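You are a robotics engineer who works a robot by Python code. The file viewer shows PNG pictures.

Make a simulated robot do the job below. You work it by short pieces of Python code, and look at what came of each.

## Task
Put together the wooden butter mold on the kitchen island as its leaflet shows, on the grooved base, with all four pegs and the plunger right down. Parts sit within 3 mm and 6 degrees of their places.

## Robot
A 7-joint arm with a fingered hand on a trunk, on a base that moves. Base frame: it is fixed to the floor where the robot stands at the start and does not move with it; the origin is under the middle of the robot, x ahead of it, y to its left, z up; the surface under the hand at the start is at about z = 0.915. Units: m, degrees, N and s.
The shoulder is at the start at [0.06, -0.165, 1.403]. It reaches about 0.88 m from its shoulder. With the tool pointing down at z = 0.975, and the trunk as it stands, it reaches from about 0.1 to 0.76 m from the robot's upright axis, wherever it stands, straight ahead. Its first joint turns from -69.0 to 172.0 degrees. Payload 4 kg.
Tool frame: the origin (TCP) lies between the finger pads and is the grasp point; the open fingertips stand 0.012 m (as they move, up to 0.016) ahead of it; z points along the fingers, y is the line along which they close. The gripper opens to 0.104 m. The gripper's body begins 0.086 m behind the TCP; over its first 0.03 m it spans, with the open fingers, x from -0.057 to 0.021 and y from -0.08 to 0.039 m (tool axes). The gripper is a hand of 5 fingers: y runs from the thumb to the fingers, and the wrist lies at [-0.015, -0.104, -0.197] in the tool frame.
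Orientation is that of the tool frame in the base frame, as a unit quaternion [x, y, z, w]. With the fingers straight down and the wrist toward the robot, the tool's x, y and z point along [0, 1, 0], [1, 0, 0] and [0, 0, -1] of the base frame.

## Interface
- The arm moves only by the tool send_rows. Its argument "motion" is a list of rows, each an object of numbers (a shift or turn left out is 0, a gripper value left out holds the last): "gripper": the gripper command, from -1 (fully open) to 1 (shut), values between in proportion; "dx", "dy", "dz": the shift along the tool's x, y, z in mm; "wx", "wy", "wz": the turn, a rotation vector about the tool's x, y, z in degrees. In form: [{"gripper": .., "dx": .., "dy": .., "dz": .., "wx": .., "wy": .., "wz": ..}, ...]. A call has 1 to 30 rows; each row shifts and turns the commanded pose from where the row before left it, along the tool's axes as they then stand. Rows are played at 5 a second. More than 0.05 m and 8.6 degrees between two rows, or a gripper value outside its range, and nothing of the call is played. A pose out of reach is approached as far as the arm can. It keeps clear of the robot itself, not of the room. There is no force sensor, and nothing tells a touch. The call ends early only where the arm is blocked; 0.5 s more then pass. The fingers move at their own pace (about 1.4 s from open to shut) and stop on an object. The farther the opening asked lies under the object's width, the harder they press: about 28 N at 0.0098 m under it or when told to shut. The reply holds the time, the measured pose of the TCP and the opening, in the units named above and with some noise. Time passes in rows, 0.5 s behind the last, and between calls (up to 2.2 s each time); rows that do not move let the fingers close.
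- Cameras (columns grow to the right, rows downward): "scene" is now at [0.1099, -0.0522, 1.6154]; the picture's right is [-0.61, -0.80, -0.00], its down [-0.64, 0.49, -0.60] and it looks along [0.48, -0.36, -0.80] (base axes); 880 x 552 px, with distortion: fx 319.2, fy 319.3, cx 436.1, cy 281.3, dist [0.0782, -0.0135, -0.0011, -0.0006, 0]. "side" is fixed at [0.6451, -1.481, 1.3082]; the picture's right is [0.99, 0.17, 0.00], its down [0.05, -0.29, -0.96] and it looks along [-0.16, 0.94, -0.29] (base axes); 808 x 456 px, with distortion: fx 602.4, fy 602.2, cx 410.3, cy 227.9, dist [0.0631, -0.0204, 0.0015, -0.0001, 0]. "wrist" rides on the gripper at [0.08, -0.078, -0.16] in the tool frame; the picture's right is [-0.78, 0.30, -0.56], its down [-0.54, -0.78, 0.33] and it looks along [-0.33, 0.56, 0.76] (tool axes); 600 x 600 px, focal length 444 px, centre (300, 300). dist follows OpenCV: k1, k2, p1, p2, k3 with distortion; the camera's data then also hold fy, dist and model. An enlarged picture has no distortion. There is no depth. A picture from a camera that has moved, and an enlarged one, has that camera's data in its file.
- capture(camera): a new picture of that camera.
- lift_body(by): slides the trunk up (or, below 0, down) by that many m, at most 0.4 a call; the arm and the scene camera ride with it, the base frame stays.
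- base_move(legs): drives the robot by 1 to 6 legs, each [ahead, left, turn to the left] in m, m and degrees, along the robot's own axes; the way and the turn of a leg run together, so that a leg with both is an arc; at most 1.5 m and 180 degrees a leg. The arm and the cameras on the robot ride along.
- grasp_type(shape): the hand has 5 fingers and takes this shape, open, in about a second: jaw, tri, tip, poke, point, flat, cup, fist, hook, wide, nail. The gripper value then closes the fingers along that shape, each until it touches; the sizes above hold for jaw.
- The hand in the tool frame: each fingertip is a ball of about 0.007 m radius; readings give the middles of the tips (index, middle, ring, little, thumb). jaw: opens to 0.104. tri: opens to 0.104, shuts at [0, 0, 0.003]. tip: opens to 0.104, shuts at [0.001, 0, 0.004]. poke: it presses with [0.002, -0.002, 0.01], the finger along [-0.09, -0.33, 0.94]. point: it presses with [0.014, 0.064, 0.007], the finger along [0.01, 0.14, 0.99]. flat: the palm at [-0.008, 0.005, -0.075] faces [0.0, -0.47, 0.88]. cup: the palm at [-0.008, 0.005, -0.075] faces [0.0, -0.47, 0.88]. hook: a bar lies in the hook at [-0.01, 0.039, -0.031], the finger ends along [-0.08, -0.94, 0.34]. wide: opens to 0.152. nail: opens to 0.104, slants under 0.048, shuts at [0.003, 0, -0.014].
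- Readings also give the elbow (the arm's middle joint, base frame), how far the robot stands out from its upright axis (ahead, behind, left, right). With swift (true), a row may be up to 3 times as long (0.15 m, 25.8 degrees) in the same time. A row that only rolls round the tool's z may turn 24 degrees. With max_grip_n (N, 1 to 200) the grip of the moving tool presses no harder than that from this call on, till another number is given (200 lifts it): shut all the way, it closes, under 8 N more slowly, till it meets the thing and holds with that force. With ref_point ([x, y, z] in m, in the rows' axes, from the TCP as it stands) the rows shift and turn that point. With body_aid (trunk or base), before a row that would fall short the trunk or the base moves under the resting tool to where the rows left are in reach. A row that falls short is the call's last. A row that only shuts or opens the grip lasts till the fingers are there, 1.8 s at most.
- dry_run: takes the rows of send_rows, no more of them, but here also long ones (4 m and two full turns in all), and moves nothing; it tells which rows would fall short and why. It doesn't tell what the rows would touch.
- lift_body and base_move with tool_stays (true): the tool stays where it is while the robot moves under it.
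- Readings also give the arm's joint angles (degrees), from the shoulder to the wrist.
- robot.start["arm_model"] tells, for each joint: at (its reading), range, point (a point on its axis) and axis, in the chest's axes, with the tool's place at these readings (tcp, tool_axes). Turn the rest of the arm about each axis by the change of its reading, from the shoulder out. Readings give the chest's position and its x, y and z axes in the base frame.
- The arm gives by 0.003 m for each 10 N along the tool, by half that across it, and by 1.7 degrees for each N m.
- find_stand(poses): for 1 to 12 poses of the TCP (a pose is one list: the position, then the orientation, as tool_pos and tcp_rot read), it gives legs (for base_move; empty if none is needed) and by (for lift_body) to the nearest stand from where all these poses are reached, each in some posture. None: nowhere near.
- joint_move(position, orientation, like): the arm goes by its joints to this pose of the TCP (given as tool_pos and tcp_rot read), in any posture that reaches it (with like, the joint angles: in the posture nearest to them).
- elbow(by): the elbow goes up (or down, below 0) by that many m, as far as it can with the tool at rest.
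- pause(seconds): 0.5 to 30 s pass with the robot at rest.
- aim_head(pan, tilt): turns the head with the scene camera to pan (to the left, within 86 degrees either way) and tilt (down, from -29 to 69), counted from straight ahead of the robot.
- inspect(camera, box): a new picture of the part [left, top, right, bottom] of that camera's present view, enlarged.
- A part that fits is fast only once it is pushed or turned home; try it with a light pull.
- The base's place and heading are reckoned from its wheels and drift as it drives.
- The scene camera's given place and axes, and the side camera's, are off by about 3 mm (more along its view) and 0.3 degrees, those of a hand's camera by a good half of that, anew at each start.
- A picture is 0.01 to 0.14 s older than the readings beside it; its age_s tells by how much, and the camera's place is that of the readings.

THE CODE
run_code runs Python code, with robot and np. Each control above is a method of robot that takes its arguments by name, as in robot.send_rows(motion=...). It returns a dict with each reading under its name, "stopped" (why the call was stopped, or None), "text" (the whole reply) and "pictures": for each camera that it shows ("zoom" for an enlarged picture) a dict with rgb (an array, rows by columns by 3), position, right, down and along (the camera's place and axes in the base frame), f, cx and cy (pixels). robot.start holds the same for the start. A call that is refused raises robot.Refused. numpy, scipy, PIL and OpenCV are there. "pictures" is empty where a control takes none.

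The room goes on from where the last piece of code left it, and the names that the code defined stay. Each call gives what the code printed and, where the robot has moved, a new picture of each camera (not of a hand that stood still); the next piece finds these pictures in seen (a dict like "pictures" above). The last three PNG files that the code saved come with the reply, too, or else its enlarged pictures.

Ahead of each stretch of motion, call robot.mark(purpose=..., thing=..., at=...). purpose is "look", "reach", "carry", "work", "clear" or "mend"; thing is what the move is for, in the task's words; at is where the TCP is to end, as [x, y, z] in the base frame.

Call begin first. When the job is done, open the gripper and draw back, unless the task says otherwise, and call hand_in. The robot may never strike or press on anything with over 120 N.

Request:
begin()

```text
The code runs in /workdir/runs/start0.
time_s: 0.0
tool_pos: [0.3534, -0.5762, 1.1154]
tcp_rot: [0.707, 0.707, 0.001, 0.0]
gripper_width: 0.1036
shape: jaw
fingertips: [[0.0058, 0.0579, 0.0029], [-0.0114, 0.0591, 0.0038], [-0.0281, 0.0588, -0.0004], [-0.0432, 0.0574, -0.0184], [0.0004, -0.0588, 0.0019]]
joint angles: [20.6, 114.2, -64.7, 96.8, -22.9, 17.8, 121.9]
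elbow: [0.0248, -0.4821, 1.5217]
trunk travel left (down, up): [-0.898, 0.012]
robot x, y, heading: [0.0009, 0.0002, 0.2]
stands out: [0.429, 0.24, 0.24, 0.646]
chest position: [-0.0001, -0.0066, 1.4026]
chest axes: [[1.0, 0.0, -0.0007], [0.0, 1.0, 0.0045], [0.0007, -0.0045, 1.0]]
head pan, tilt: [-37.3, 53.2]
at 0 s; pictures: scene, wrist, side
```

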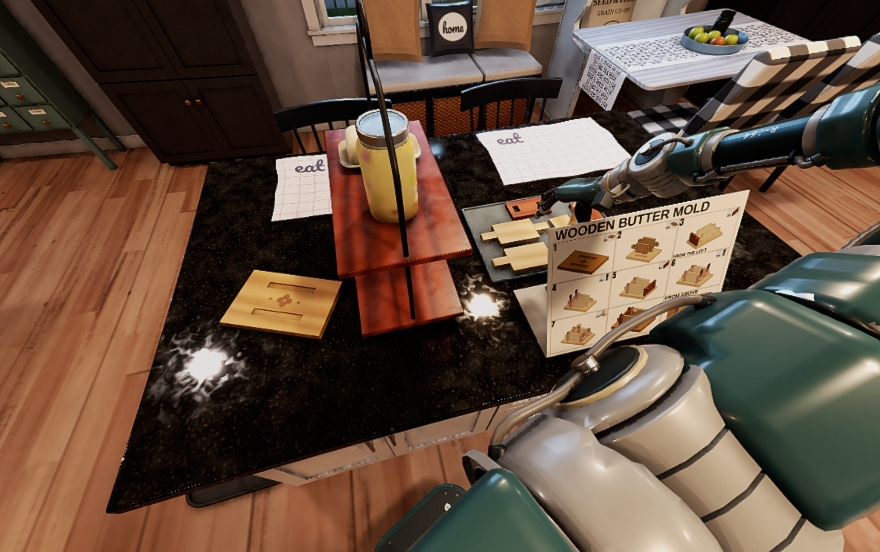

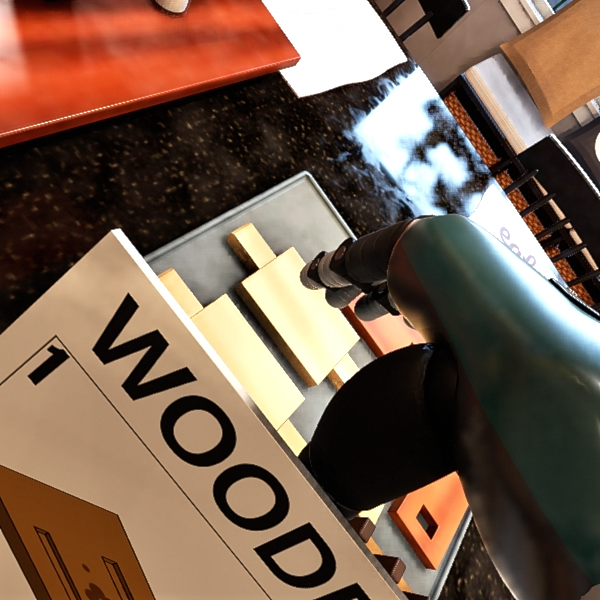

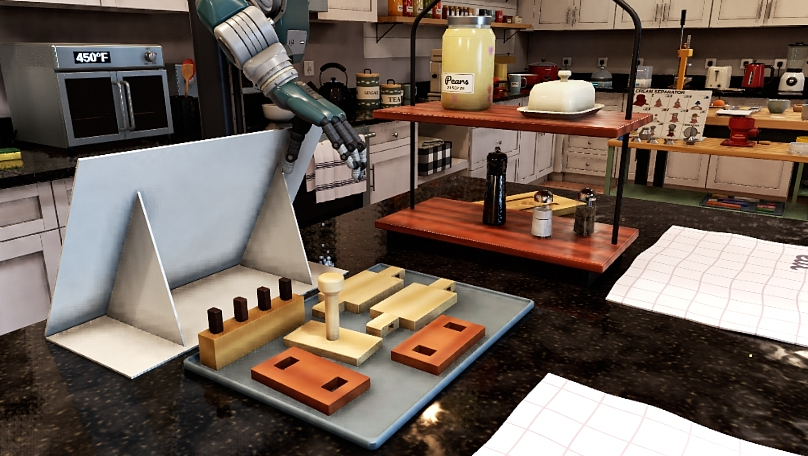

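```python
from PIL import Image
import json
print({k:(v if k not in('pictures',) else None) for k,v in robot.start.items()})
def save(p,name):
    Image.fromarray(p['rgb']).save(name)
r=robot.inspect(camera='scene',box=[530,180,770,370]); z1=r['pictures']['zoom']; save(z1,'z1.png')
print({k:v for k,v in z1.items() if k!='rgb'}, z1['rgb'].shape)
r=robot.inspect(camera='scene',box=[210,240,360,360]); z2=r['pictures']['zoom']; save(z2,'z2.png')
r=robot.inspect(camera='side',box=[170,240,550,456]); z3=r['pictures']['zoom']; save(z3,'z3.png')
print(r['text'])
```

```text
{'stopped': None, 'text': 'time_s: 0.0\ntool_pos: [0.3534, -0.5762, 1.1154]\ntcp_rot: [0.707, 0.707, 0.001, 0.0]\ngripper_width: 0.1036\nshape: jaw\nfingertips: [[0.0058, 0.0579, 0.0029], [-0.0114, 0.0591, 0.0038], [-0.0281, 0.0588, -0.0004], [-0.0432, 0.0574, -0.0184], [0.0004, -0.0588, 0.0019]]\njoint angles: [20.6, 114.2, -64.7, 96.8, -22.9, 17.8, 121.9]\nelbow: [0.0248, -0.4821, 1.5217]\ntrunk travel left (down, up): [-0.898, 0.012]\nrobot x, y, heading: [0.0009, 0.0002, 0.2]\nstands out: [0.429, 0.24, 0.24, 0.646]\nchest position: [-0.0001, -0.0066, 1.4026]\nchest axes: [[1.0, 0.0, -0.0007], [0.0, 1.0, 0.0045], [0.0007, -0.0045, 1.0]]\nhead pan, tilt: [-37.3, 53.2]', 'time_s': 0.0, 'tool_pos': [0.3534, -0.5762, 1.1154], 'tcp_rot': [0.707, 0.707, 0.001, 0.0], 'gripper_width': 0.1036, 'shape': 'jaw', 'fingertips': [[0.0058, 0.0579, 0.0029], [-0.0114, 0.0591, 0.0038], [-0.0281, 0.0588, -0.0004], [-0.0432, 0.0574, -0.0184], [0.0004, -0.0588, 0.0019]], 'joint angles': [20.6, 114.2, -64.7, 96.8, -22.9, 17.8, 121.9], 'elbow': [0.0248, -0.4821, 1.5217], 'trunk travel left (down, up)': [-0.898, 0.012], 'robot x, y, heading': [0.0009, 0.0002, 0.2], 'stands out': [0.429, 0.24, 0.24, 0.646], 'chest position': [-0.0001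, -0.0066, 1.4026], 'chest axes': [[1.0, 0.0, -0.0007], [0.0, 1.0, 0.0045], [0.0007, -0.0045, 1.0]], 'head pan, tilt': [-37.3, 53.2], 'pictures': None, 'arm_model': {'at': [20.58, 114.23, -64.7, 96.76, -22.91, 17.77, 121.95], 'range': [[-66.0, 170.0], [-23.0, 147.0], [-147.0, 147.0], [2.0, 144.0], [-164.0, 164.0], [-115.0, 115.0], [-172.0, 172.0]], 'point': [[0.059, -0.0886, 0.0004], [0.059, -0.1586, 0.0007], [0.0443, -0.2514, 0.0403], [0.0237, -0.4755, 0.1203], [0.0944, -0.5215, 0.0589], [0.2472, -0.579, -0.0849], [0.2804, -0.5794, -0.1288]], 'axis': [[0.0, -1.0, 0.0045], [-0.9359, -0.0016, -0.3522], [-0.1446, -0.9101, 0.3883], [0.7089, 0.1785, 0.6823], [0.7025, -0.2642, -0.6608], [0.6773, 0.5334, 0.5068], [0.6023, -0.0063, -0.7982]], 'slides': [False, False, False, False, False, False, False], 'tcp': [0.3518, -0.5656, -0.2822], 'tool_axes': [[-0.0002, 1.0, -0.008], [1.0, 0.0002, 0.0006], [0.0006, -0.008, -1.0]]}}
{'position': array([ 0.1099, -0.0522,  1.6154]), 'right': array([-0.6064, -0.7952, -0.0032]), 'down': array([-0.637 ,  0.4881, -0.5966]), 'along': array([ 0.476 , -0.3598, -0.8025]), 'f': 933.6, 'cx': -155.7, 'cy': 291.7, 'age_s': 0.035} (548, 880, 3)
2.13 times; it has an f, cx and cy of its own
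at 0 s; pictures: z1.png, z2.png, z3.png
```

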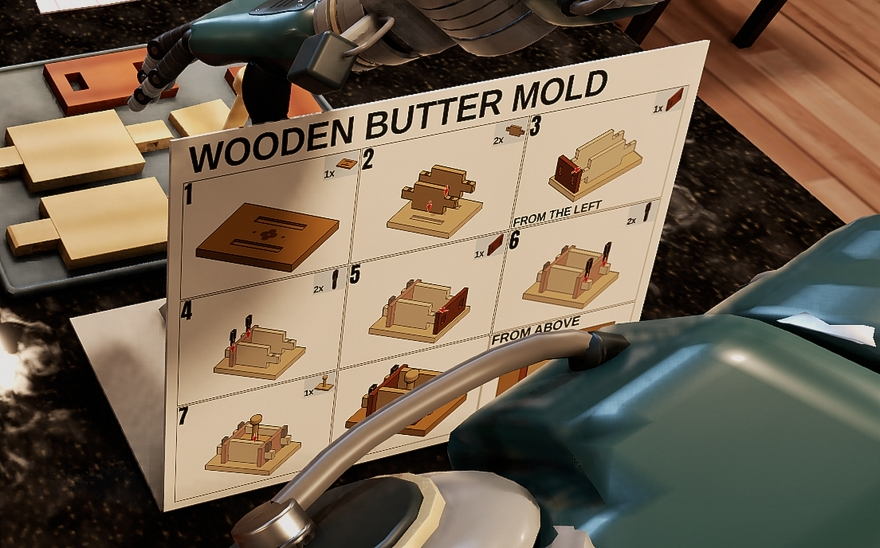

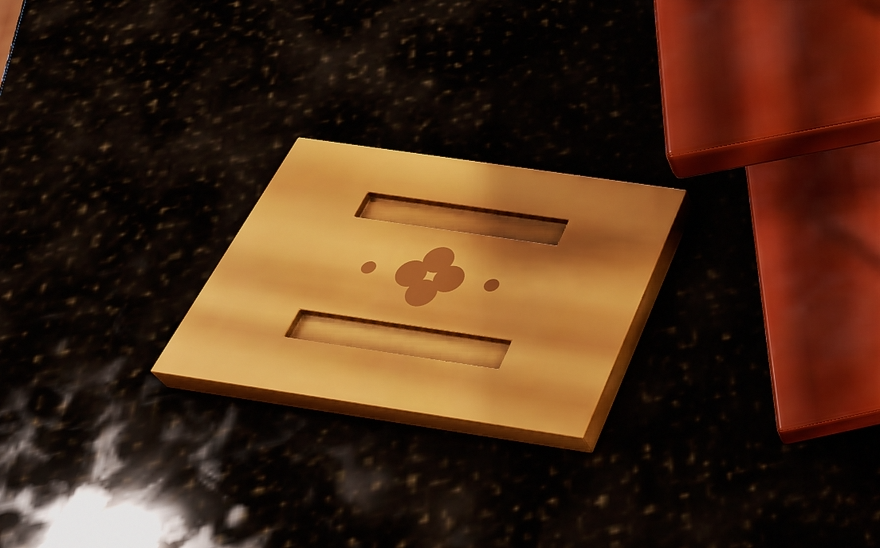

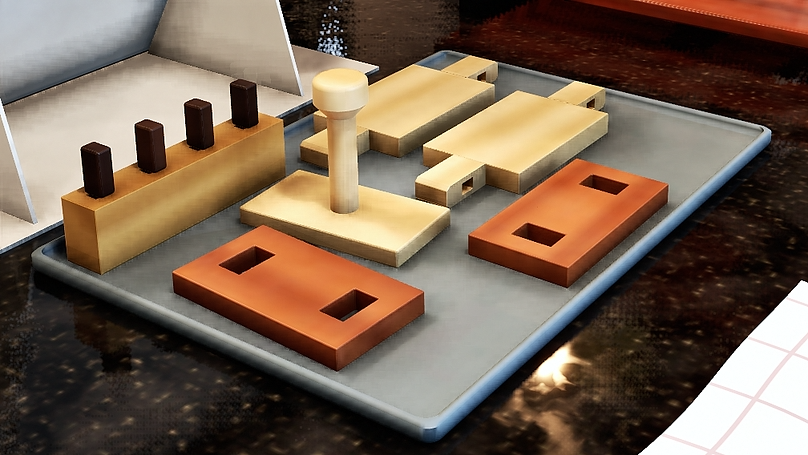

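```python
r=robot.inspect(camera='scene',box=[548,222,678,304]); save(r['pictures']['zoom'],'z1.png')
r=robot.inspect(camera='scene',box=[625,205,745,305]); save(r['pictures']['zoom'],'z2.png')
r=robot.inspect(camera='scene',box=[545,272,680,358]); save(r['pictures']['zoom'],'z3.png')
```

```text
at 0 s; pictures: z1.png, z2.png, z3.png
```

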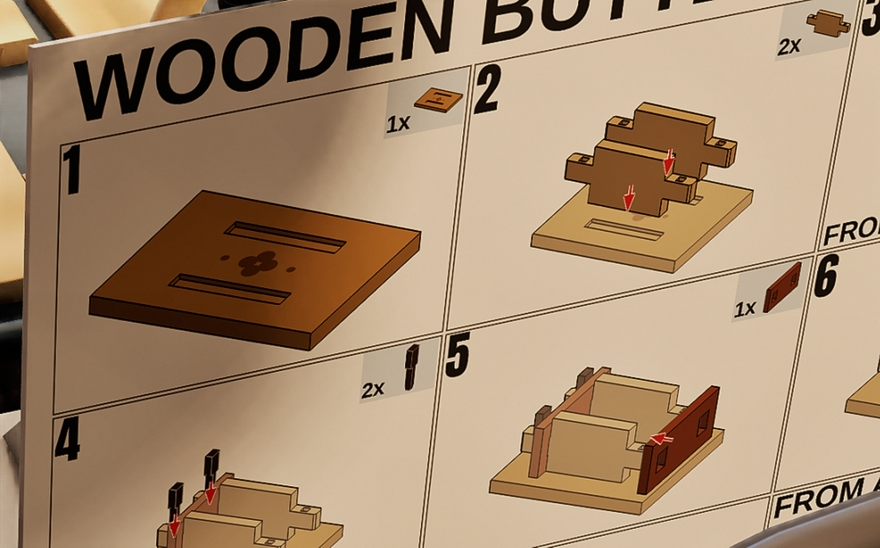

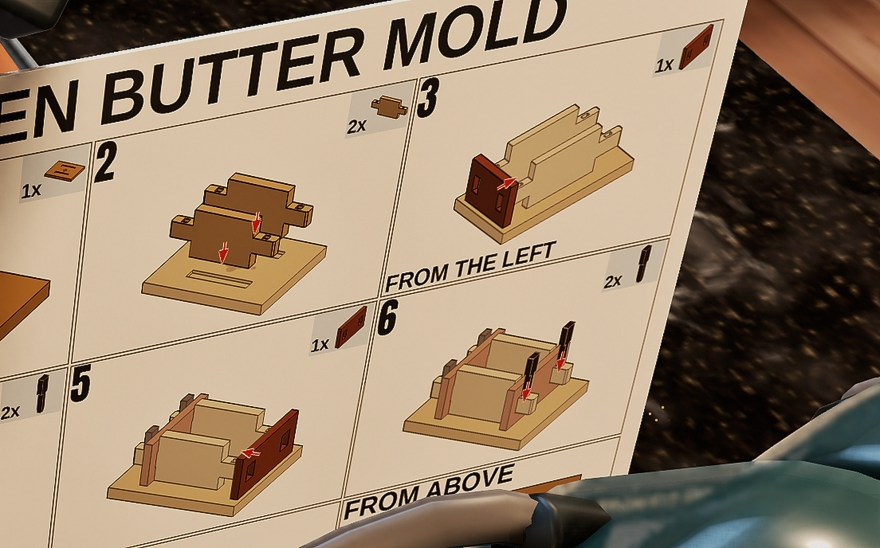

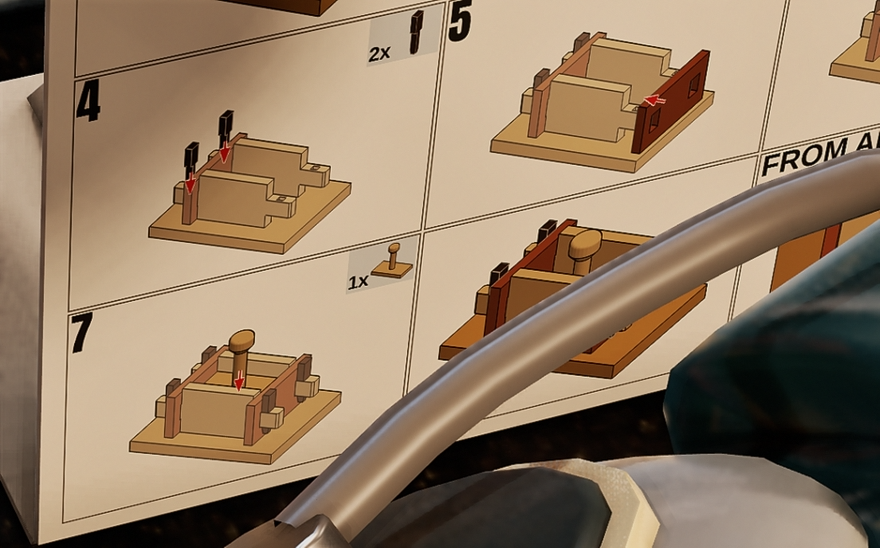

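```python
import cv2
Z={}
def zoom(cam,box,name):
    r=robot.inspect(camera=cam,box=box); p=r['pictures']['zoom']; Z[name]=p; save(p,name+'.png'); 
    print(name,p['f'],p['cx'],p['cy'],p['rgb'].shape)
    return p
zoom('side',[300,255,470,345],'s_sides')
zoom('side',[240,310,500,420],'s_ends')
zoom('side',[185,262,390,380],'s_pegs')
```

```text
s_sides 2867.7 523.9 -114.6 (455, 808, 3)
s_ends 1881.5 528.5 -197.5 (455, 808, 3)
s_pegs 2331.7 875.4 -130.6 (455, 808, 3)
at 0 s; pictures: s_sides.png, s_ends.png, s_pegs.png
```

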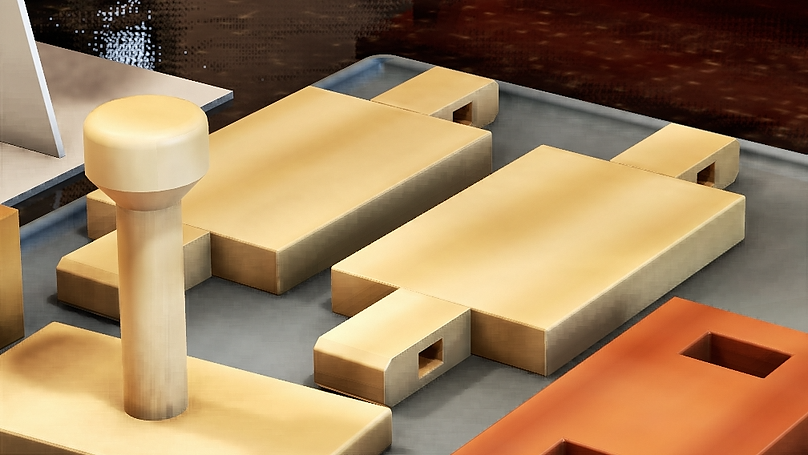

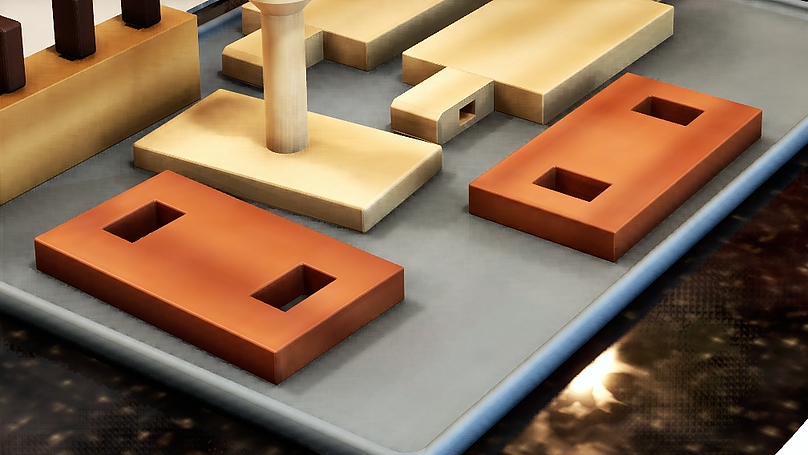

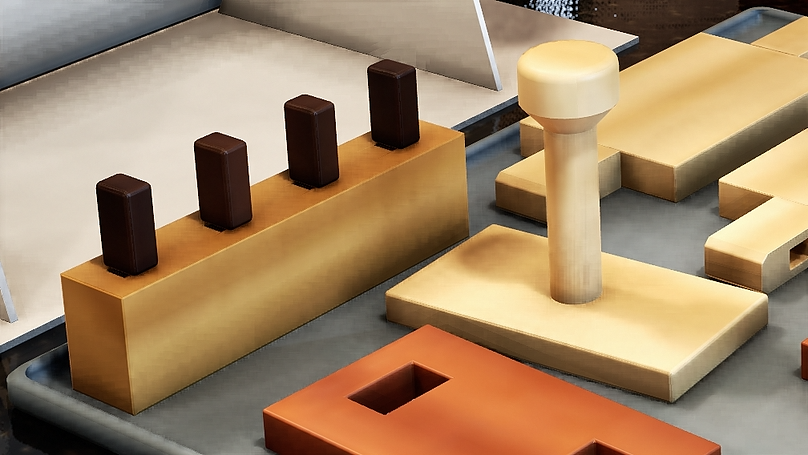

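```python
zoom('scene',[455,185,615,285],'h_tray')
zoom('scene',[210,255,352,345],'h_base')
zoom('side',[440,170,620,250],'s_base')
```

```text
h_tray 1764.1 -96.0 527.6 (548, 880, 3)
h_base 1958.8 1366.2 160.3 (548, 880, 3)
s_base 2727.0 -134.6 308.6 (455, 808, 3)
at 0 s; pictures: h_tray.png, h_base.png, s_base.png
```

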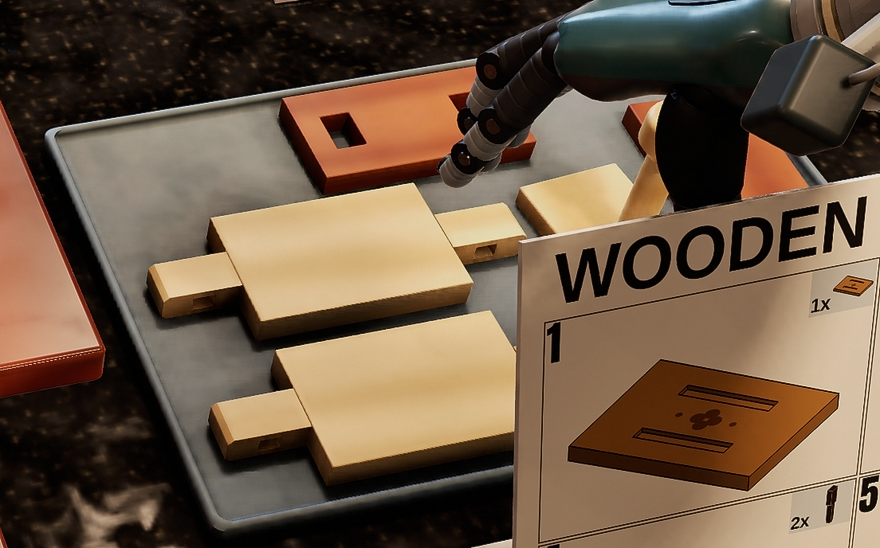

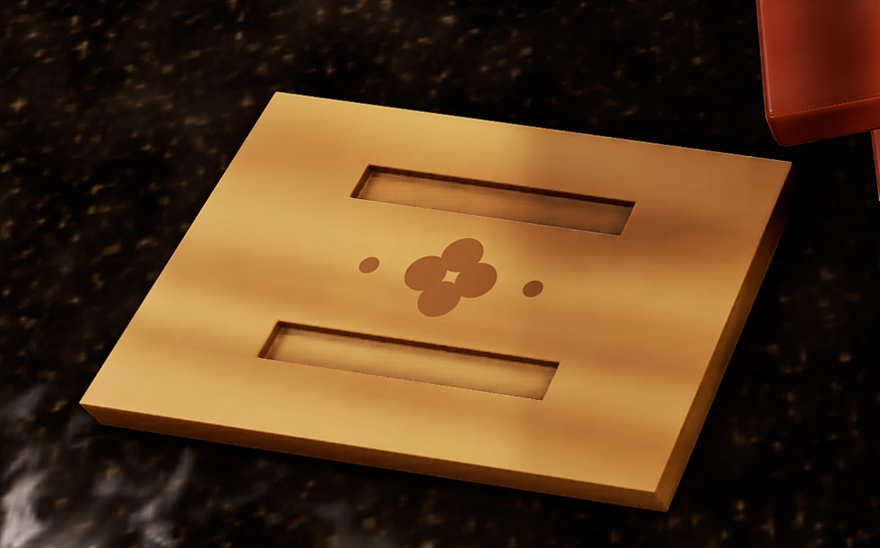

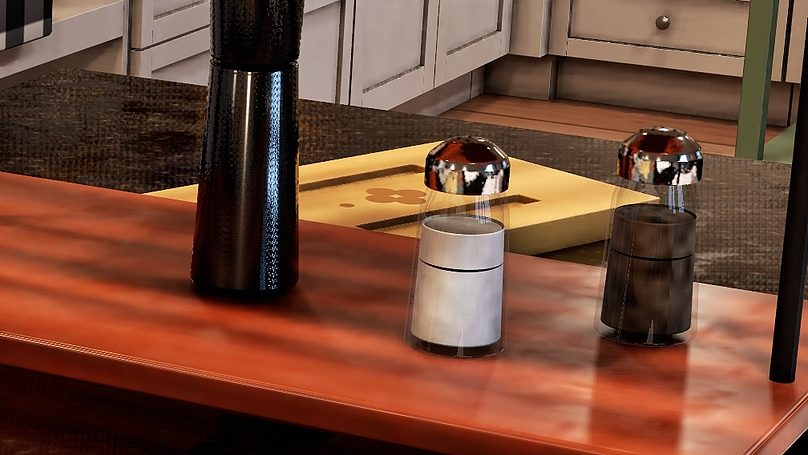

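```python
np.set_printoptions(precision=4,suppress=True,linewidth=160)
def ray(p,u,v):
    if 'dist' in p and p['dist'] is not None:
        K=np.array([[p['f'],0,p['cx']],[0,p.get('fy',p['f']),p['cy']],[0,0,1]])
        x,y=cv2.undistortPoints(np.array([[[u,v]]],float),K,np.array(p['dist'],float))[0,0]
    else:
        x=(u-p['cx'])/p['f']; y=(v-p['cy'])/p['f']
    d=x*np.array(p['right'])+y*np.array(p['down'])+np.array(p['along'])
    return np.array(p['position'],float),d/np.linalg.norm(d)
def onz(p,u,v,z):
    o,d=ray(p,u,v); return o+d*(z-o[2])/d[2]
def tri(*obs):
    A=np.zeros((3,3));b=np.zeros(3);R=[]
    for p,u,v in obs:
        o,d=ray(p,u,v);M=np.eye(3)-np.outer(d,d);A+=M;b+=M@o;R.append((o,M))
    x=np.linalg.solve(A,b)
    return x,[round(float(np.linalg.norm(M@(x-o)))*1000,2) for o,M in R]
def proj(p,X):
    X=np.atleast_2d(X)-np.array(p['position'])
    c=np.stack([X@np.array(p['right']),X@np.array(p['down']),X@np.array(p['along'])],1)
    if 'dist' in p and p['dist'] is not None:
        K=np.array([[p['f'],0,p['cx']],[0,p.get('fy',p['f']),p['cy']],[0,0,1]])
        return cv2.projectPoints(c,np.zeros(3),np.zeros(3),K,np.array(p['dist'],float))[0][:,0]
    return np.stack([p['cx']+p['f']*c[:,0]/c[:,2],p['cy']+p['f']*c[:,1]/c[:,2]],1)
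H=Z['h_tray'];S=Z['s_sides'];E=Z['s_ends']
# side board A (far from robot): top face corners
pairs={'A far-left':((211,217),(745,196)),'A far-right':((414,183),(546,331)),'A near-right':((473,282),(332,268)),'A near-left':((260,321),(543,145)),
'B far-left':((275,351),(491,132)),'B far-right':((490,311),(277,251)),'B near-left':((333,467),(311,86))}
for k,(a,b) in pairs.items(): print(k,*tri((H,*a),(S,*b)))
print('E1 far-left',*tri((H,282,98),(E,761,110)))
print('E1 near-left',*tri((H,328,178),(E,629,73)))
print('E1 near-right',*tri((H,536,143),(E,469,185)))
print('plunger', *tri((H,520,187),(E,442,147)), *tri((H,617,163),(E,363,211)))
print('base corner',*tri((Z['h_base'],276,93),(Z['s_base'],661,198)))
print(robot.start['pictures']['scene'].keys())
```

```text
A far-left [ 0.575  -0.6177  0.9394] [1.95, 1.95]
A far-right [ 0.5267 -0.7267  0.939 ] [1.65, 1.65]
A near-right [ 0.4549 -0.6948  0.939 ] [1.42, 1.42]
A near-left [ 0.503  -0.5849  0.939 ] [1.74, 1.74]
B far-left [ 0.4834 -0.5763  0.9389] [1.55, 1.55]
B far-right [ 0.4352 -0.6857  0.9391] [1.33, 1.33]
B near-left [ 0.4117 -0.5448  0.939 ] [0.99, 0.99]
E1 far-left [ 0.6236 -0.7208  0.9372] [2.41, 2.41]
E1 near-left [ 0.5609 -0.6936  0.9369] [1.07, 1.07]
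E1 near-right [ 0.5092 -0.8092  0.9366] [1.31, 1.31]
plunger [ 0.491  -0.7755  0.935 ] [1.53, 1.53] [ 0.4712 -0.8343  0.9351] [1.17, 1.17]
base corner [0.8357 0.005  0.9342] [2.45, 2.45]
dict_keys(['position', 'right', 'down', 'along', 'f', 'cx', 'cy', 'fy', 'dist', 'model', 'age_s', 'rgb'])
at 0 s; pictures: none, as the robot has not moved
```

```python
B=Z['h_base']
for z in (0.931,0.935):
    c=[onz(B,*uv,z) for uv in [(276,93),(792,161),(657,492),(80,403)]]
    print(z,np.array(c),[np.linalg.norm(c[i]-c[(i+1)%4]) for i in range(4)])
    g1=[onz(B,*uv,z) for uv in [(369,165),(636,201),(620,235),(350,197)]]
    g2=[onz(B,*uv,z) for uv in [(278,321),(560,362),(542,400),(258,357)]]
    for g in (g1,g2): print(np.array(g),[np.linalg.norm(g[i]-g[(i+1)%4]) for i in range(4)],np.mean(g,0))
print('bottom',onz(B,667,511,0.915),onz(B,100,424,0.915))
sc=robot.start['pictures']['scene']; sd=robot.start['pictures']['side']
print('counter',onz(sc,106,513,0.915),onz(sc,208,163,0.915),onz(sc,500,403,0.915),onz(sc,620,110,0.915))
print('shelf top',tri((sc,337,276),(sd,0,0))[0] if False else '')
for n,a,b in [('upper near-left',(337,275),(465,101)),('upper near-right',(471,251),(373,111)),('upper far-right',(420,121),(620,126)),('upper far-left',(325,131),(653,116)),
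  ('lower near-right',(463,313),(375,222)),('leaf top-left',(549,229),(322,123)),('leaf top-right',(748,191),(77,158)),('lid',(382,122),(469,18))]:
    print(n,*tri((sc,*a),(sd,*b)))
print('leaflet foot',onz(sc,547,358,0.915),onz(sc,514,290,0.915),onz(sd,133,378,0.915),onz(sd,45,338,0.915),onz(sd,348,271,0.915))
print('tray',[onz(sd,*uv,0.925) for uv in [(184,361),(373,444),(534,302),(380,263)]])
```

```text
0.931 [[ 0.8427  0.0057  0.931 ]
 [ 0.6678 -0.1602  0.931 ]
 [ 0.5556 -0.044   0.931 ]
 [ 0.7324  0.1222  0.931 ]] [np.float64(0.24109182439156202), np.float64(0.1614530975430722), np.float64(0.24268100978716745), np.float64(0.1604344778870775)]
[[ 0.778  -0.0128  0.931 ]
 [ 0.6893 -0.097   0.931 ]
 [ 0.6769 -0.084   0.931 ]
 [ 0.7662 -0.      0.931 ]] [np.float64(0.12230446253364156), np.float64(0.017912990548329562), np.float64(0.12251977484375111), np.float64(0.01737716404969908)] [ 0.7276 -0.0484  0.931 ]
[[ 0.7226  0.0461  0.931 ]
 [ 0.6335 -0.0381  0.931 ]
 [ 0.6213 -0.0252  0.931 ]
 [ 0.7104  0.0584  0.931 ]] [np.float64(0.12254612210977704), np.float64(0.01780952180459278), np.float64(0.12217312040582648), np.float64(0.017332658226722662)] [0.672  0.0103 0.931 ]
0.935 [[ 0.8384  0.0054  0.935 ]
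 [ 0.6645 -0.1596  0.935 ]
 [ 0.553  -0.0441  0.935 ]
 [ 0.7288  0.1212  0.935 ]] [np.float64(0.23968275469903394), np.float64(0.1605094792055908), np.float64(0.241262652044402), np.float64(0.15949681290819345)]
[[ 0.7741 -0.013   0.935 ]
 [ 0.6859 -0.0967  0.935 ]
 [ 0.6736 -0.0838  0.935 ]
 [ 0.7623 -0.0003  0.935 ]] [np.float64(0.12158964977774663), np.float64(0.017808297441676484), np.float64(0.12180370368744628), np.float64(0.017275602599963896)] [ 0.724  -0.0485  0.935 ]
[[ 0.719   0.0455  0.935 ]
 [ 0.6305 -0.0382  0.935 ]
 [ 0.6183 -0.0253  0.935 ]
 [ 0.7069  0.0578  0.935 ]] [np.float64(0.1218298969659443), np.float64(0.017705433424671232), np.float64(0.12145907528364173), np.float64(0.017231356892843497)] [0.6687 0.0099 0.935 ]
bottom [ 0.556  -0.0434  0.915 ] [0.732  0.1227 0.915 ]
counter [0.4757 0.3727 0.915 ] [ 1.4385 -0.0384  0.915 ] [ 0.1891 -0.2793  0.915 ] [ 0.7694 -1.5338  0.915 ]
shelf top 
upper near-left [ 0.5212 -0.1218  1.1708] [23.9, 23.9]
upper near-right [ 0.381  -0.3368  1.1843] [0.37, 0.37]
upper far-right [ 0.8029 -0.5259  1.1869] [1.48, 1.48]
upper far-left [ 0.8972 -0.3067  1.1835] [4.61, 4.61]
lower near-right [ 0.3823 -0.3387  0.9632] [1.3, 1.3]
leaf top-left [ 0.3322 -0.494   1.1803] [3.48, 3.48]
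leaf top-right [ 0.1667 -0.8738  1.182 ] [1.41, 1.41]
lid [ 0.5571 -0.288   1.3546] [3.1, 3.1]
leaflet foot [ 0.1962 -0.4352  0.915 ] [ 0.376  -0.5135  0.915 ] [ 0.2023 -0.8857  0.915 ] [ 0.0212 -0.8073  0.915 ] [ 0.3655 -0.4944  0.915 ]
tray [array([ 0.2522, -0.855 ,  0.925 ]), array([ 0.523 , -0.9779,  0.925 ]), array([ 0.6914, -0.6002,  0.925 ]), array([ 0.4195, -0.4708,  0.925 ])]
at 0 s; pictures: none, as the robot has not moved
```

```python
import time,os
print(os.cpu_count())
zoom('scene',[250,380,560,552],'h_foot')
zoom('side',[170,0,450,200],'s_hand')
zoom('scene',[510,90,780,250],'h_hand')
```

```text
2
h_foot 928.5 525.3 -234.7 (548, 880, 3)
s_hand 1380.7 631.3 518.8 (455, 808, 3)
h_hand 1117.9 -251.6 650.0 (548, 880, 3)
at 0 s; pictures: h_foot.png, s_hand.png, h_hand.png
```

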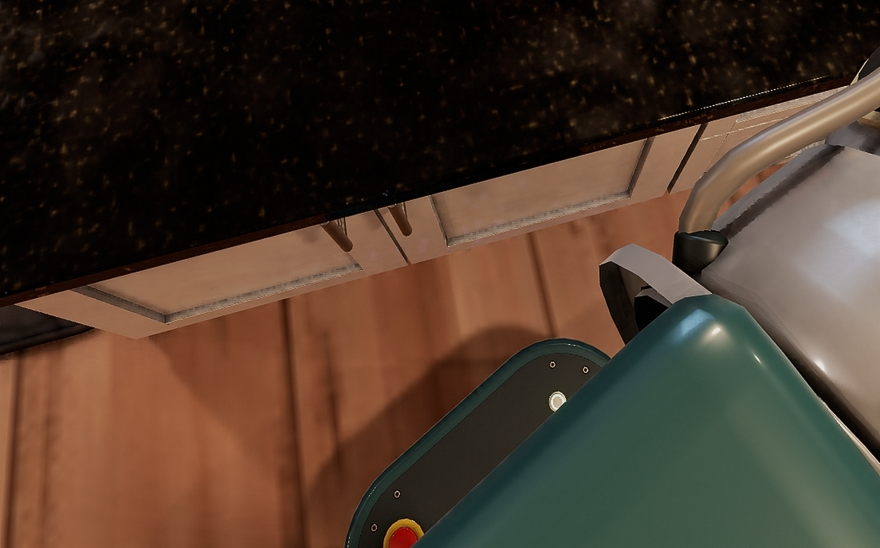

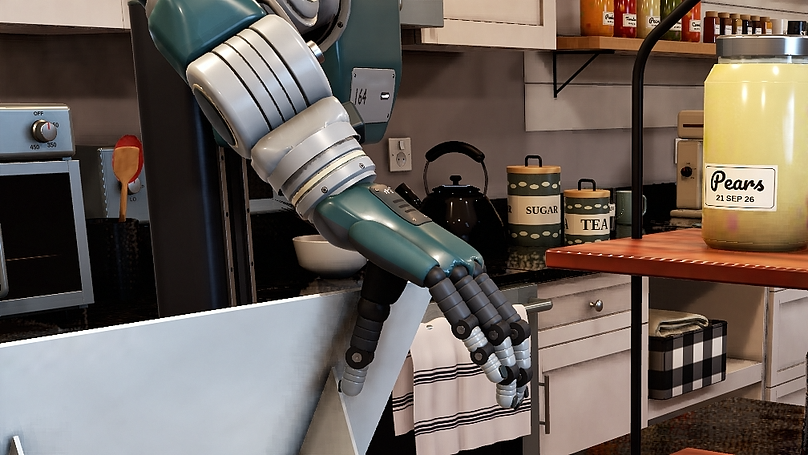

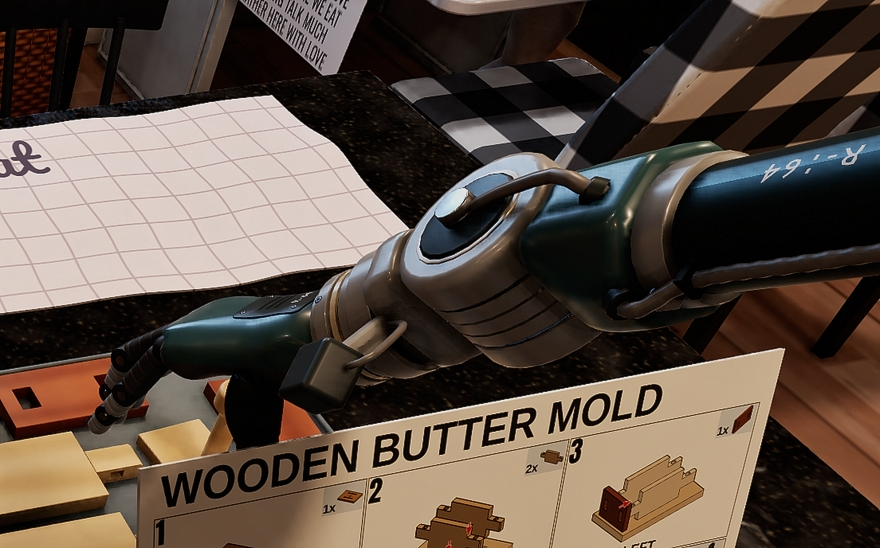

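```python
from scipy.spatial.transform import Rotation as Rot
F=Z['h_foot']
e1,e2=onz(sc,106,513,0.915),onz(sc,500,403,0.915)
tt=(e1-e2)/np.linalg.norm(e1-e2); nn=np.array([tt[1],-tt[0],0]); print(nn,tt,np.degrees(np.arctan2(nn[1],nn[0])))
def NT(p): p=np.asarray(p); return np.stack([p@nn,p@tt,p[...,2]],-1)
print('edge',NT(onz(F,0,297,0.915)),NT(onz(F,820,78,0.915)))
for z in (0,0.1): print('cab',z,NT(onz(F,140,338,z)),NT(onz(F,670,192,z)))
for z in (0.15,0.2,0.25,0.3): print('foot',z,[onz(F,*uv,z)[:2] for uv in [(345,545),(375,480),(450,410),(515,353),(555,339),(600,350)]])
am=robot.start['arm_model']
Q0=np.radians(am['at']); PT=np.array(am['point']); AX=np.array(am['axis']); AX/=np.linalg.norm(AX,axis=1)[:,None]
RNG=np.radians(am['range']); TCP0=np.array(am['tcp']); 
U,_,Vt=np.linalg.svd(np.array(am['tool_axes']).T); RT0=U@Vt
def rodr(a,t):
    K=np.array([[0,-a[2],a[1]],[a[2],0,-a[0]],[-a[1],a[0],0]]); return np.eye(3)+np.sin(t)*K+(1-np.cos(t))*K@K
def fk(q):
    R=np.eye(3);p=np.zeros(3);pts=[];axs=[];Ts=[]
    for i in range(7):
        pts.append(R@PT[i]+p);axs.append(R@AX[i])
        Ri=rodr(AX[i],q[i]-Q0[i]); p=R@(PT[i]-Ri@PT[i])+p; R=R@Ri; Ts.append((R,p))
    return R@TCP0+p,R@RT0,np.array(pts),np.array(axs),Ts
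p,R,pts,axs,_=fk(Q0)
cp=np.array(robot.start['chest position']); CR=np.array(robot.start['chest axes']).T
print(cp+CR@p, (pts-p)@R)
print('len',np.linalg.norm(PT[3]-PT[1]),np.linalg.norm(PT[5]-PT[3]),np.linalg.norm(TCP0-PT[5]), 'ax7 in tool',AX[6]@RT0)
W=cp+pts@CR.T
for nm in ('h_hand','s_hand'):
    im=Z[nm]['rgb'].copy()
    tp=np.array(robot.start['tool_pos']);Rt=Rot.from_quat(robot.start['tcp_rot']).as_matrix()
    ft=tp+np.array(robot.start['fingertips'])@Rt.T
    for X in list(W[3:])+[tp]+list(ft)+[tp+Rt@np.array([0.08,-0.078,-0.16])]:
        uv=proj(Z[nm],X)[0]; cv2.circle(im,(int(uv[0]),int(uv[1])),4,(255,0,0),-1)
    Image.fromarray(im).save('o_'+nm+'.png')
```

```text
[ 0.9154 -0.4025  0.    ] [0.4025 0.9154 0.    ] -23.73370687215021
edge [0.2854 0.316  0.915 ] [ 0.2913 -0.27    0.915 ]
cab 0 [0.3942 0.5257 0.    ] [ 0.4    -0.3061  0.    ]
cab 0.1 [0.3773 0.4929 0.1   ] [ 0.3828 -0.2874  0.1   ]
foot 0.15 [array([0.1761, 0.1778]), array([0.2073, 0.1158]), array([0.2097, 0.0003]), array([ 0.2087, -0.1044]), array([ 0.1887, -0.1569]), array([ 0.1423, -0.197 ])]
foot 0.2 [array([0.1738, 0.17  ]), array([0.204 , 0.1101]), array([ 0.2063, -0.0015]), array([ 0.2053, -0.1026]), array([ 0.1861, -0.1533]), array([ 0.1412, -0.192 ])]
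foot 0.25 [array([0.1716, 0.1621]), array([0.2007, 0.1044]), array([ 0.2029, -0.0033]), array([ 0.2019, -0.1008]), array([ 0.1834, -0.1497]), array([ 0.1401, -0.1871])]
foot 0.3 [array([0.1693, 0.1543]), array([0.1973, 0.0986]), array([ 0.1995, -0.0051]), array([ 0.1986, -0.0991]), array([ 0.1807, -0.1461]), array([ 0.139 , -0.1821])]
[ 0.3515 -0.5709  1.1176] [[ 0.4748 -0.2925 -0.2866]
 [ 0.4048 -0.2925 -0.2863]
 [ 0.3117 -0.3072 -0.3252]
 [ 0.0869 -0.3278 -0.4034]
 [ 0.0414 -0.2572 -0.3416]
 [-0.015  -0.1045 -0.1972]
 [-0.015  -0.0713 -0.1533]]
len 0.3405522867343574 0.3205800056148231 0.22371412561570625 ax7 in tool [-0.      0.6018  0.7986]
at 0 s; pictures: o_h_hand.png, o_s_hand.png
```

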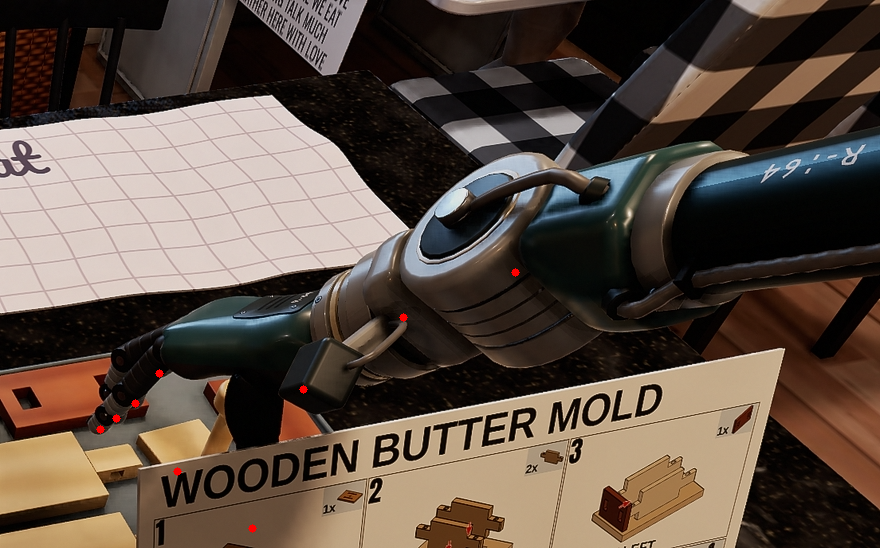

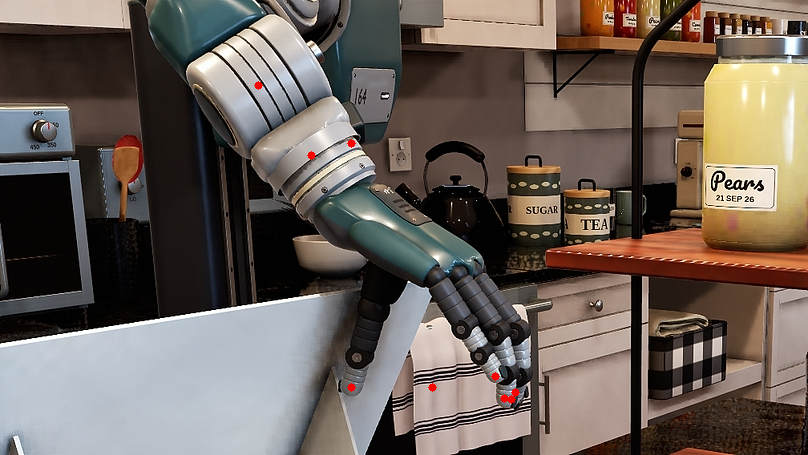

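```python
zoom('side',[345,275,470,345],'s_A')
zoom('side',[245,343,379,419],'s_E2')
zoom('side',[375,308,500,378],'s_E1')
```

```text
s_A 3898.5 421.9 -302.5 (455, 808, 3)
s_E2 3630.1 992.0 -688.1 (455, 808, 3)
s_E1 3903.6 228.3 -515.4 (455, 808, 3)
at 0 s; pictures: s_A.png, s_E2.png, s_E1.png
```

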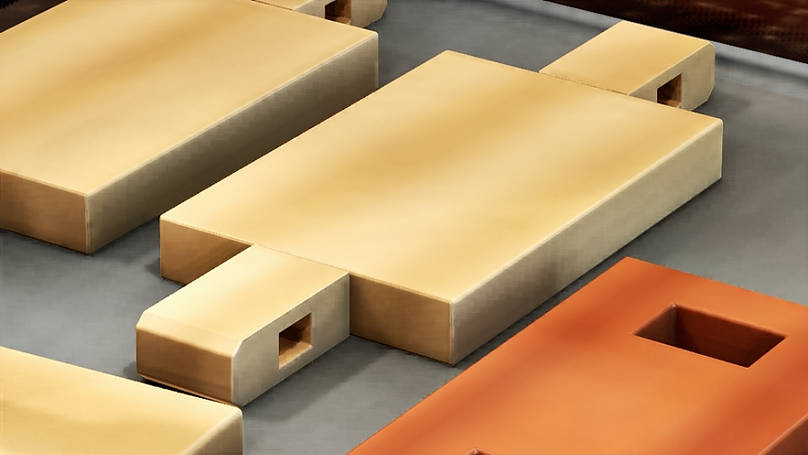

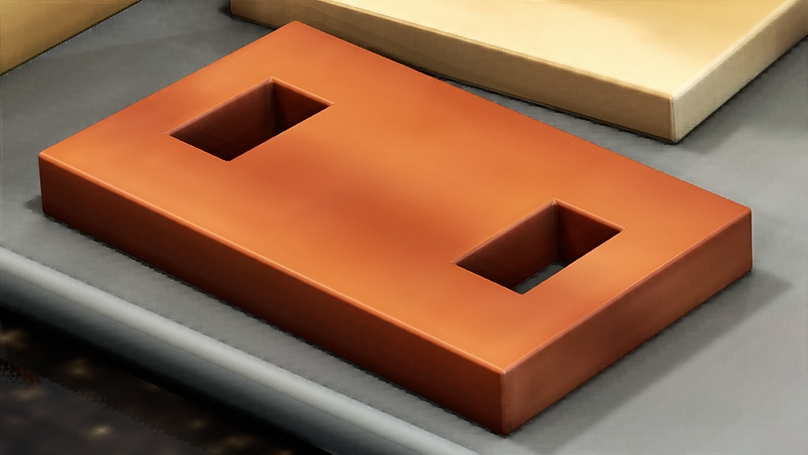

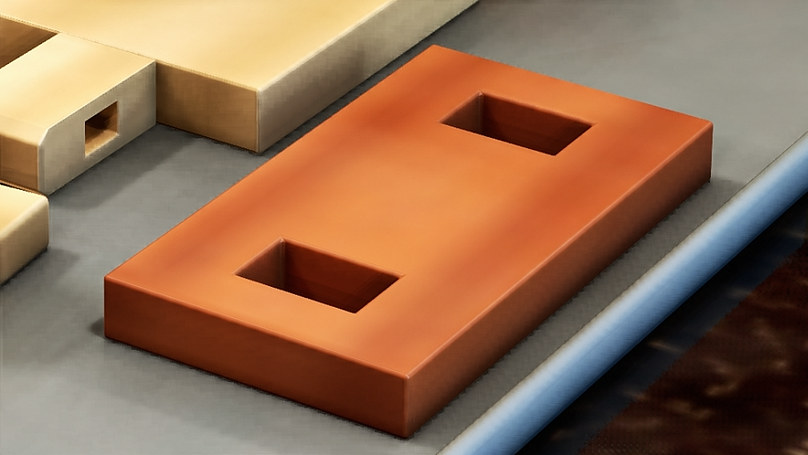

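```python
def onplane(p,u,v,P0,N):
    o,d=ray(p,u,v); return o+d*((P0-o)@N)/(d@N)
def show(name,P,ref=None):
    P=NT(np.array(P)); print(name); print(((P-(P[0] if ref is None else ref))*1000).round(1), P[0])
A=Z['s_A']; zt=0.938
P=[onz(A,*uv,zt) for uv in [(160,216),(452,302),(723,120),(449,49),(255,244),(349,271),(541,71),(630,94),(146,311),(243,341)]]
show('A top',P)
P0=P[1]
print('thick',NT(onplane(A,453,365,P0,tt))-NT(P0), NT(onplane(A,722,179,P[2],tt))-NT(P[2]))
Pt=P[5]
show('hole',[Pt]+[onplane(A,*uv,Pt,nn) for uv in [(312,311),(312,347),(279,369),(279,333),(232,358),(232,400),(349,335)]])
for nm,pts_,bot in (('s_E2',[(39,154),(504,373),(752,208),(297,20),(167,134),(227,161),(334,104),(272,77),(454,263),(522,294),(625,230),(555,199)],(505,436)),
                ('s_E1',[(104,275),(408,377),(714,122),(435,44),(234,274),(355,313),(405,276),(283,238),(439,122),(556,155),(594,124),(481,91)],(408,439))):
    P=[onz(Z[nm],*uv,0.936) for uv in pts_]; show(nm,P); print('thick',NT(onplane(Z[nm],*bot,P[1],tt))-NT(P[1]))
G=Z['s_pegs']
P=[onz(G,*uv,0.934) for uv in [(386,292),(672,374),(768,295),(492,224)]]; show('plunger',P); print('thick',NT(onplane(G,672,403,P[1],tt))-NT(P[1]))
c=np.mean(P,0); 
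for uv in [(568,58),(517,70),(620,70),(519,103),(618,103),(545,130),(597,130),(577,296)]:
    print(uv,(NT(onplane(G,*uv,c,np.array([-0.16,0.94,0])))-NT(c))*1000)
b0=onz(G,134,414,0.922); print('block',NT(b0),NT(onz(G,469,237,0.922)),NT(onz(G,72,389,0.922)))
t0=onplane(G,122,298,b0,tt); print(NT(t0))
P=[onz(G,*uv,t0[2]) for uv in [(122,298),(464,132),(420,119),(61,273)]]; show('blocktop',P)
nmid=(NT(P[0])[0]+NT(P[3])[0])/2
for uv in [(124,181),(221,139),(309,101),(391,65),(131,267),(227,223),(314,180),(395,142)]:
    print(uv,NT(onplane(G,*uv,nn*nmid,nn)))
```

```text
A top
[[  0.    0.    0. ]
 [ 79.2  -0.9   0. ]
 [ 79.8 117.9   0. ]
 [  0.5 119.7   0. ]
 [ 26.6  -0.3   0. ]
 [ 51.9  -0.3   0. ]
 [ 27.3 120.1   0. ]
 [ 53.1 119.5   0. ]
 [ 26.7 -40.5   0. ]
 [ 52.4 -40.7   0. ]] [ 0.6933 -0.4519  0.938 ]
thick [ 0.0003 -0.     -0.0149] [ 0.0001 -0.     -0.0153]
hole
[[  0.    0.    0. ]
 [  0.  -14.3  -3.8]
 [ -0.  -14.4 -12.4]
 [ -0.  -26.8 -12.4]
 [  0.  -26.6  -4. ]
 [ -0.  -43.7  -2.7]
 [ -0.  -44.  -12.4]
 [ -0.   -0.1 -15.4]] [ 0.7453 -0.4522  0.938 ]
s_E2
[[  0.    0.    0. ]
 [127.6  -7.6   0. ]
 [131.1  61.6   0. ]
 [  3.9  69.2   0. ]
 [ 15.6  19.6   0. ]
 [ 33.3  18.6   0. ]
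 [ 35.4  47.    0. ]
 [ 16.9  48.2   0. ]
 [ 95.9  15.    0. ]
 [113.5  13.9   0. ]
 [115.5  41.9   0. ]
 [ 97.   43.2   0. ]] [ 0.6752 -0.6627  0.936 ]
thick [-0.0004 -0.     -0.0132]
s_E1
[[  0.    0.    0. ]
 [ 69.9  -1.    0. ]
 [ 70.  125.9   0. ]
 [  0.9 126.7   0. ]
 [ 21.1  14.3   0. ]
 [ 49.   14.2   0. ]
 [ 49.6  32.    0. ]
 [ 21.2  32.1   0. ]
 [ 21.1  93.9   0. ]
 [ 49.3  94.    0. ]
 [ 49.1 111.1   0. ]
 [ 21.2 111.8   0. ]] [ 0.7896 -0.5351  0.936 ]
thick [ 0.0002  0.     -0.013 ]
plunger
[[  0.    0.    0. ]
 [117.4   9.3   0. ]
 [111.3  70.4   0. ]
 [ -5.8  60.2   0. ]] [ 0.6477 -0.5818  0.934 ]
thick [-0.0003  0.     -0.0106]
(568, 58) [ 0.3813  0.2514 86.9699]
(517, 70) [-13.9563  -9.2002  82.6932]
(620, 70) [14.7227  9.7055 82.661 ]
(519, 103) [-13.8426  -9.1253  70.8168]
(618, 103) [13.8457  9.1273 70.7845]
(545, 130) [-6.9104 -4.5554 61.0123]
(597, 130) [ 7.6864  5.067  60.9947]
(577, 296) [ 0.1399  0.0923 -0.8431]
block [ 0.623  -0.6708  0.922 ] [ 0.6248 -0.5163  0.922 ] [ 0.5933 -0.6713  0.922 ]
[ 0.6231 -0.6708  0.9633]
blocktop
[[  0.    0.    0. ]
 [ -0.  156.7   0. ]
 [-22.2 156.7   0. ]
 [-30.4   0.7   0. ]] [ 0.6231 -0.6708  0.9633]
(124, 181) [ 0.6079 -0.6539  0.9933]
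(221, 139) [ 0.6079 -0.6136  0.9932]
(309, 101) [ 0.6079 -0.5739  0.9931]
(391, 65) [ 0.6079 -0.5338  0.9932]
(131, 267) [ 0.6079 -0.6546  0.9631]
(227, 223) [ 0.6079 -0.6142  0.9626]
(314, 180) [ 0.6079 -0.5743  0.9632]
(395, 142) [ 0.6079 -0.5343  0.9631]
at 0 s; pictures: none, as the robot has not moved
```

```python
r=robot.dry_run(motion=[dict(dz=-100),dict(wz=60)]); print(r['text']); print([k for k in r])
# leaflet struts, shelf posts and handle
for uv in [(184,346),(311,283)]:
    f=onz(sd,*uv,0.917); print('strut foot',NT(f))
print('strut top',NT(onplane(sd,138,191,onz(sd,184,346,0.917),tt)),NT(onplane(sd,282,166,onz(sd,311,283,0.917),tt)))
print('post',NT(tri((sc,406,254),(sd,414,108))[0]),tri((sc,406,254),(sd,414,108))[1])
post=tri((sc,406,254),(sd,414,108))[0]
print('handle',NT(onplane(sd,440,0,post,tt)),NT(onplane(sd,412,35,post,tt)),NT(onplane(sc,371,62,post,tt)),NT(onplane(sc,358,0,post,tt)))
print('shelf upper',NT(onz(sc,337,275,1.185)),NT(onz(sc,471,251,1.185)),NT(onz(sc,325,131,1.185)),NT(onz(sc,420,121,1.185)))
print('shelf lower',NT(onz(sc,362,334,0.963)),NT(onz(sc,463,313,0.963)))
print('tray',NT(np.array([onz(sd,*uv,0.927) for uv in [(184,361),(373,444),(534,302),(380,263)]])))
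zoom('scene',[300,0,500,345],'h_shelf')
```

```text
every row is in reach
fingertips at the last pose, as now bent (base frame): [[0.387, -0.622, 1.213], [0.373, -0.631, 1.212], [0.358, -0.639, 1.216], [0.344, -0.645, 1.235], [0.323, -0.523, 1.214]]
['stopped', 'text', 'every row is in reach', 'fingertips at the last pose, as now bent (base frame)', 'pictures']
strut foot [ 0.5283 -0.6469  0.917 ]
strut foot [ 0.5198 -0.3882  0.917 ]
strut top [ 0.4708 -0.6469  1.1234] [ 0.4686 -0.3882  1.1139]
post [ 0.5052 -0.0404  1.1824] [1.82, 1.82]
handle [ 0.5616 -0.0404  1.3851] [ 0.4984 -0.0404  1.3231] [ 0.7001 -0.0404  1.4096] [ 0.7845 -0.0404  1.4592]
shelf upper [0.4857 0.0825 1.185 ] [ 0.4842 -0.1546  1.185 ] [0.9517 0.0818 1.185 ] [ 0.9473 -0.1589  1.185 ]
shelf lower [0.4891 0.0818 0.963 ] [ 0.4875 -0.1555  0.963 ]
tray [[ 0.5782 -0.6833  0.927 ]
 [ 0.874  -0.6868  0.927 ]
 [ 0.8761 -0.2754  0.927 ]
 [ 0.5767 -0.2664  0.927 ]]
h_shelf 529.0 498.2 443.1 (548, 880, 3)
at 0 s; pictures: scene, wrist, side, h_shelf.png
```

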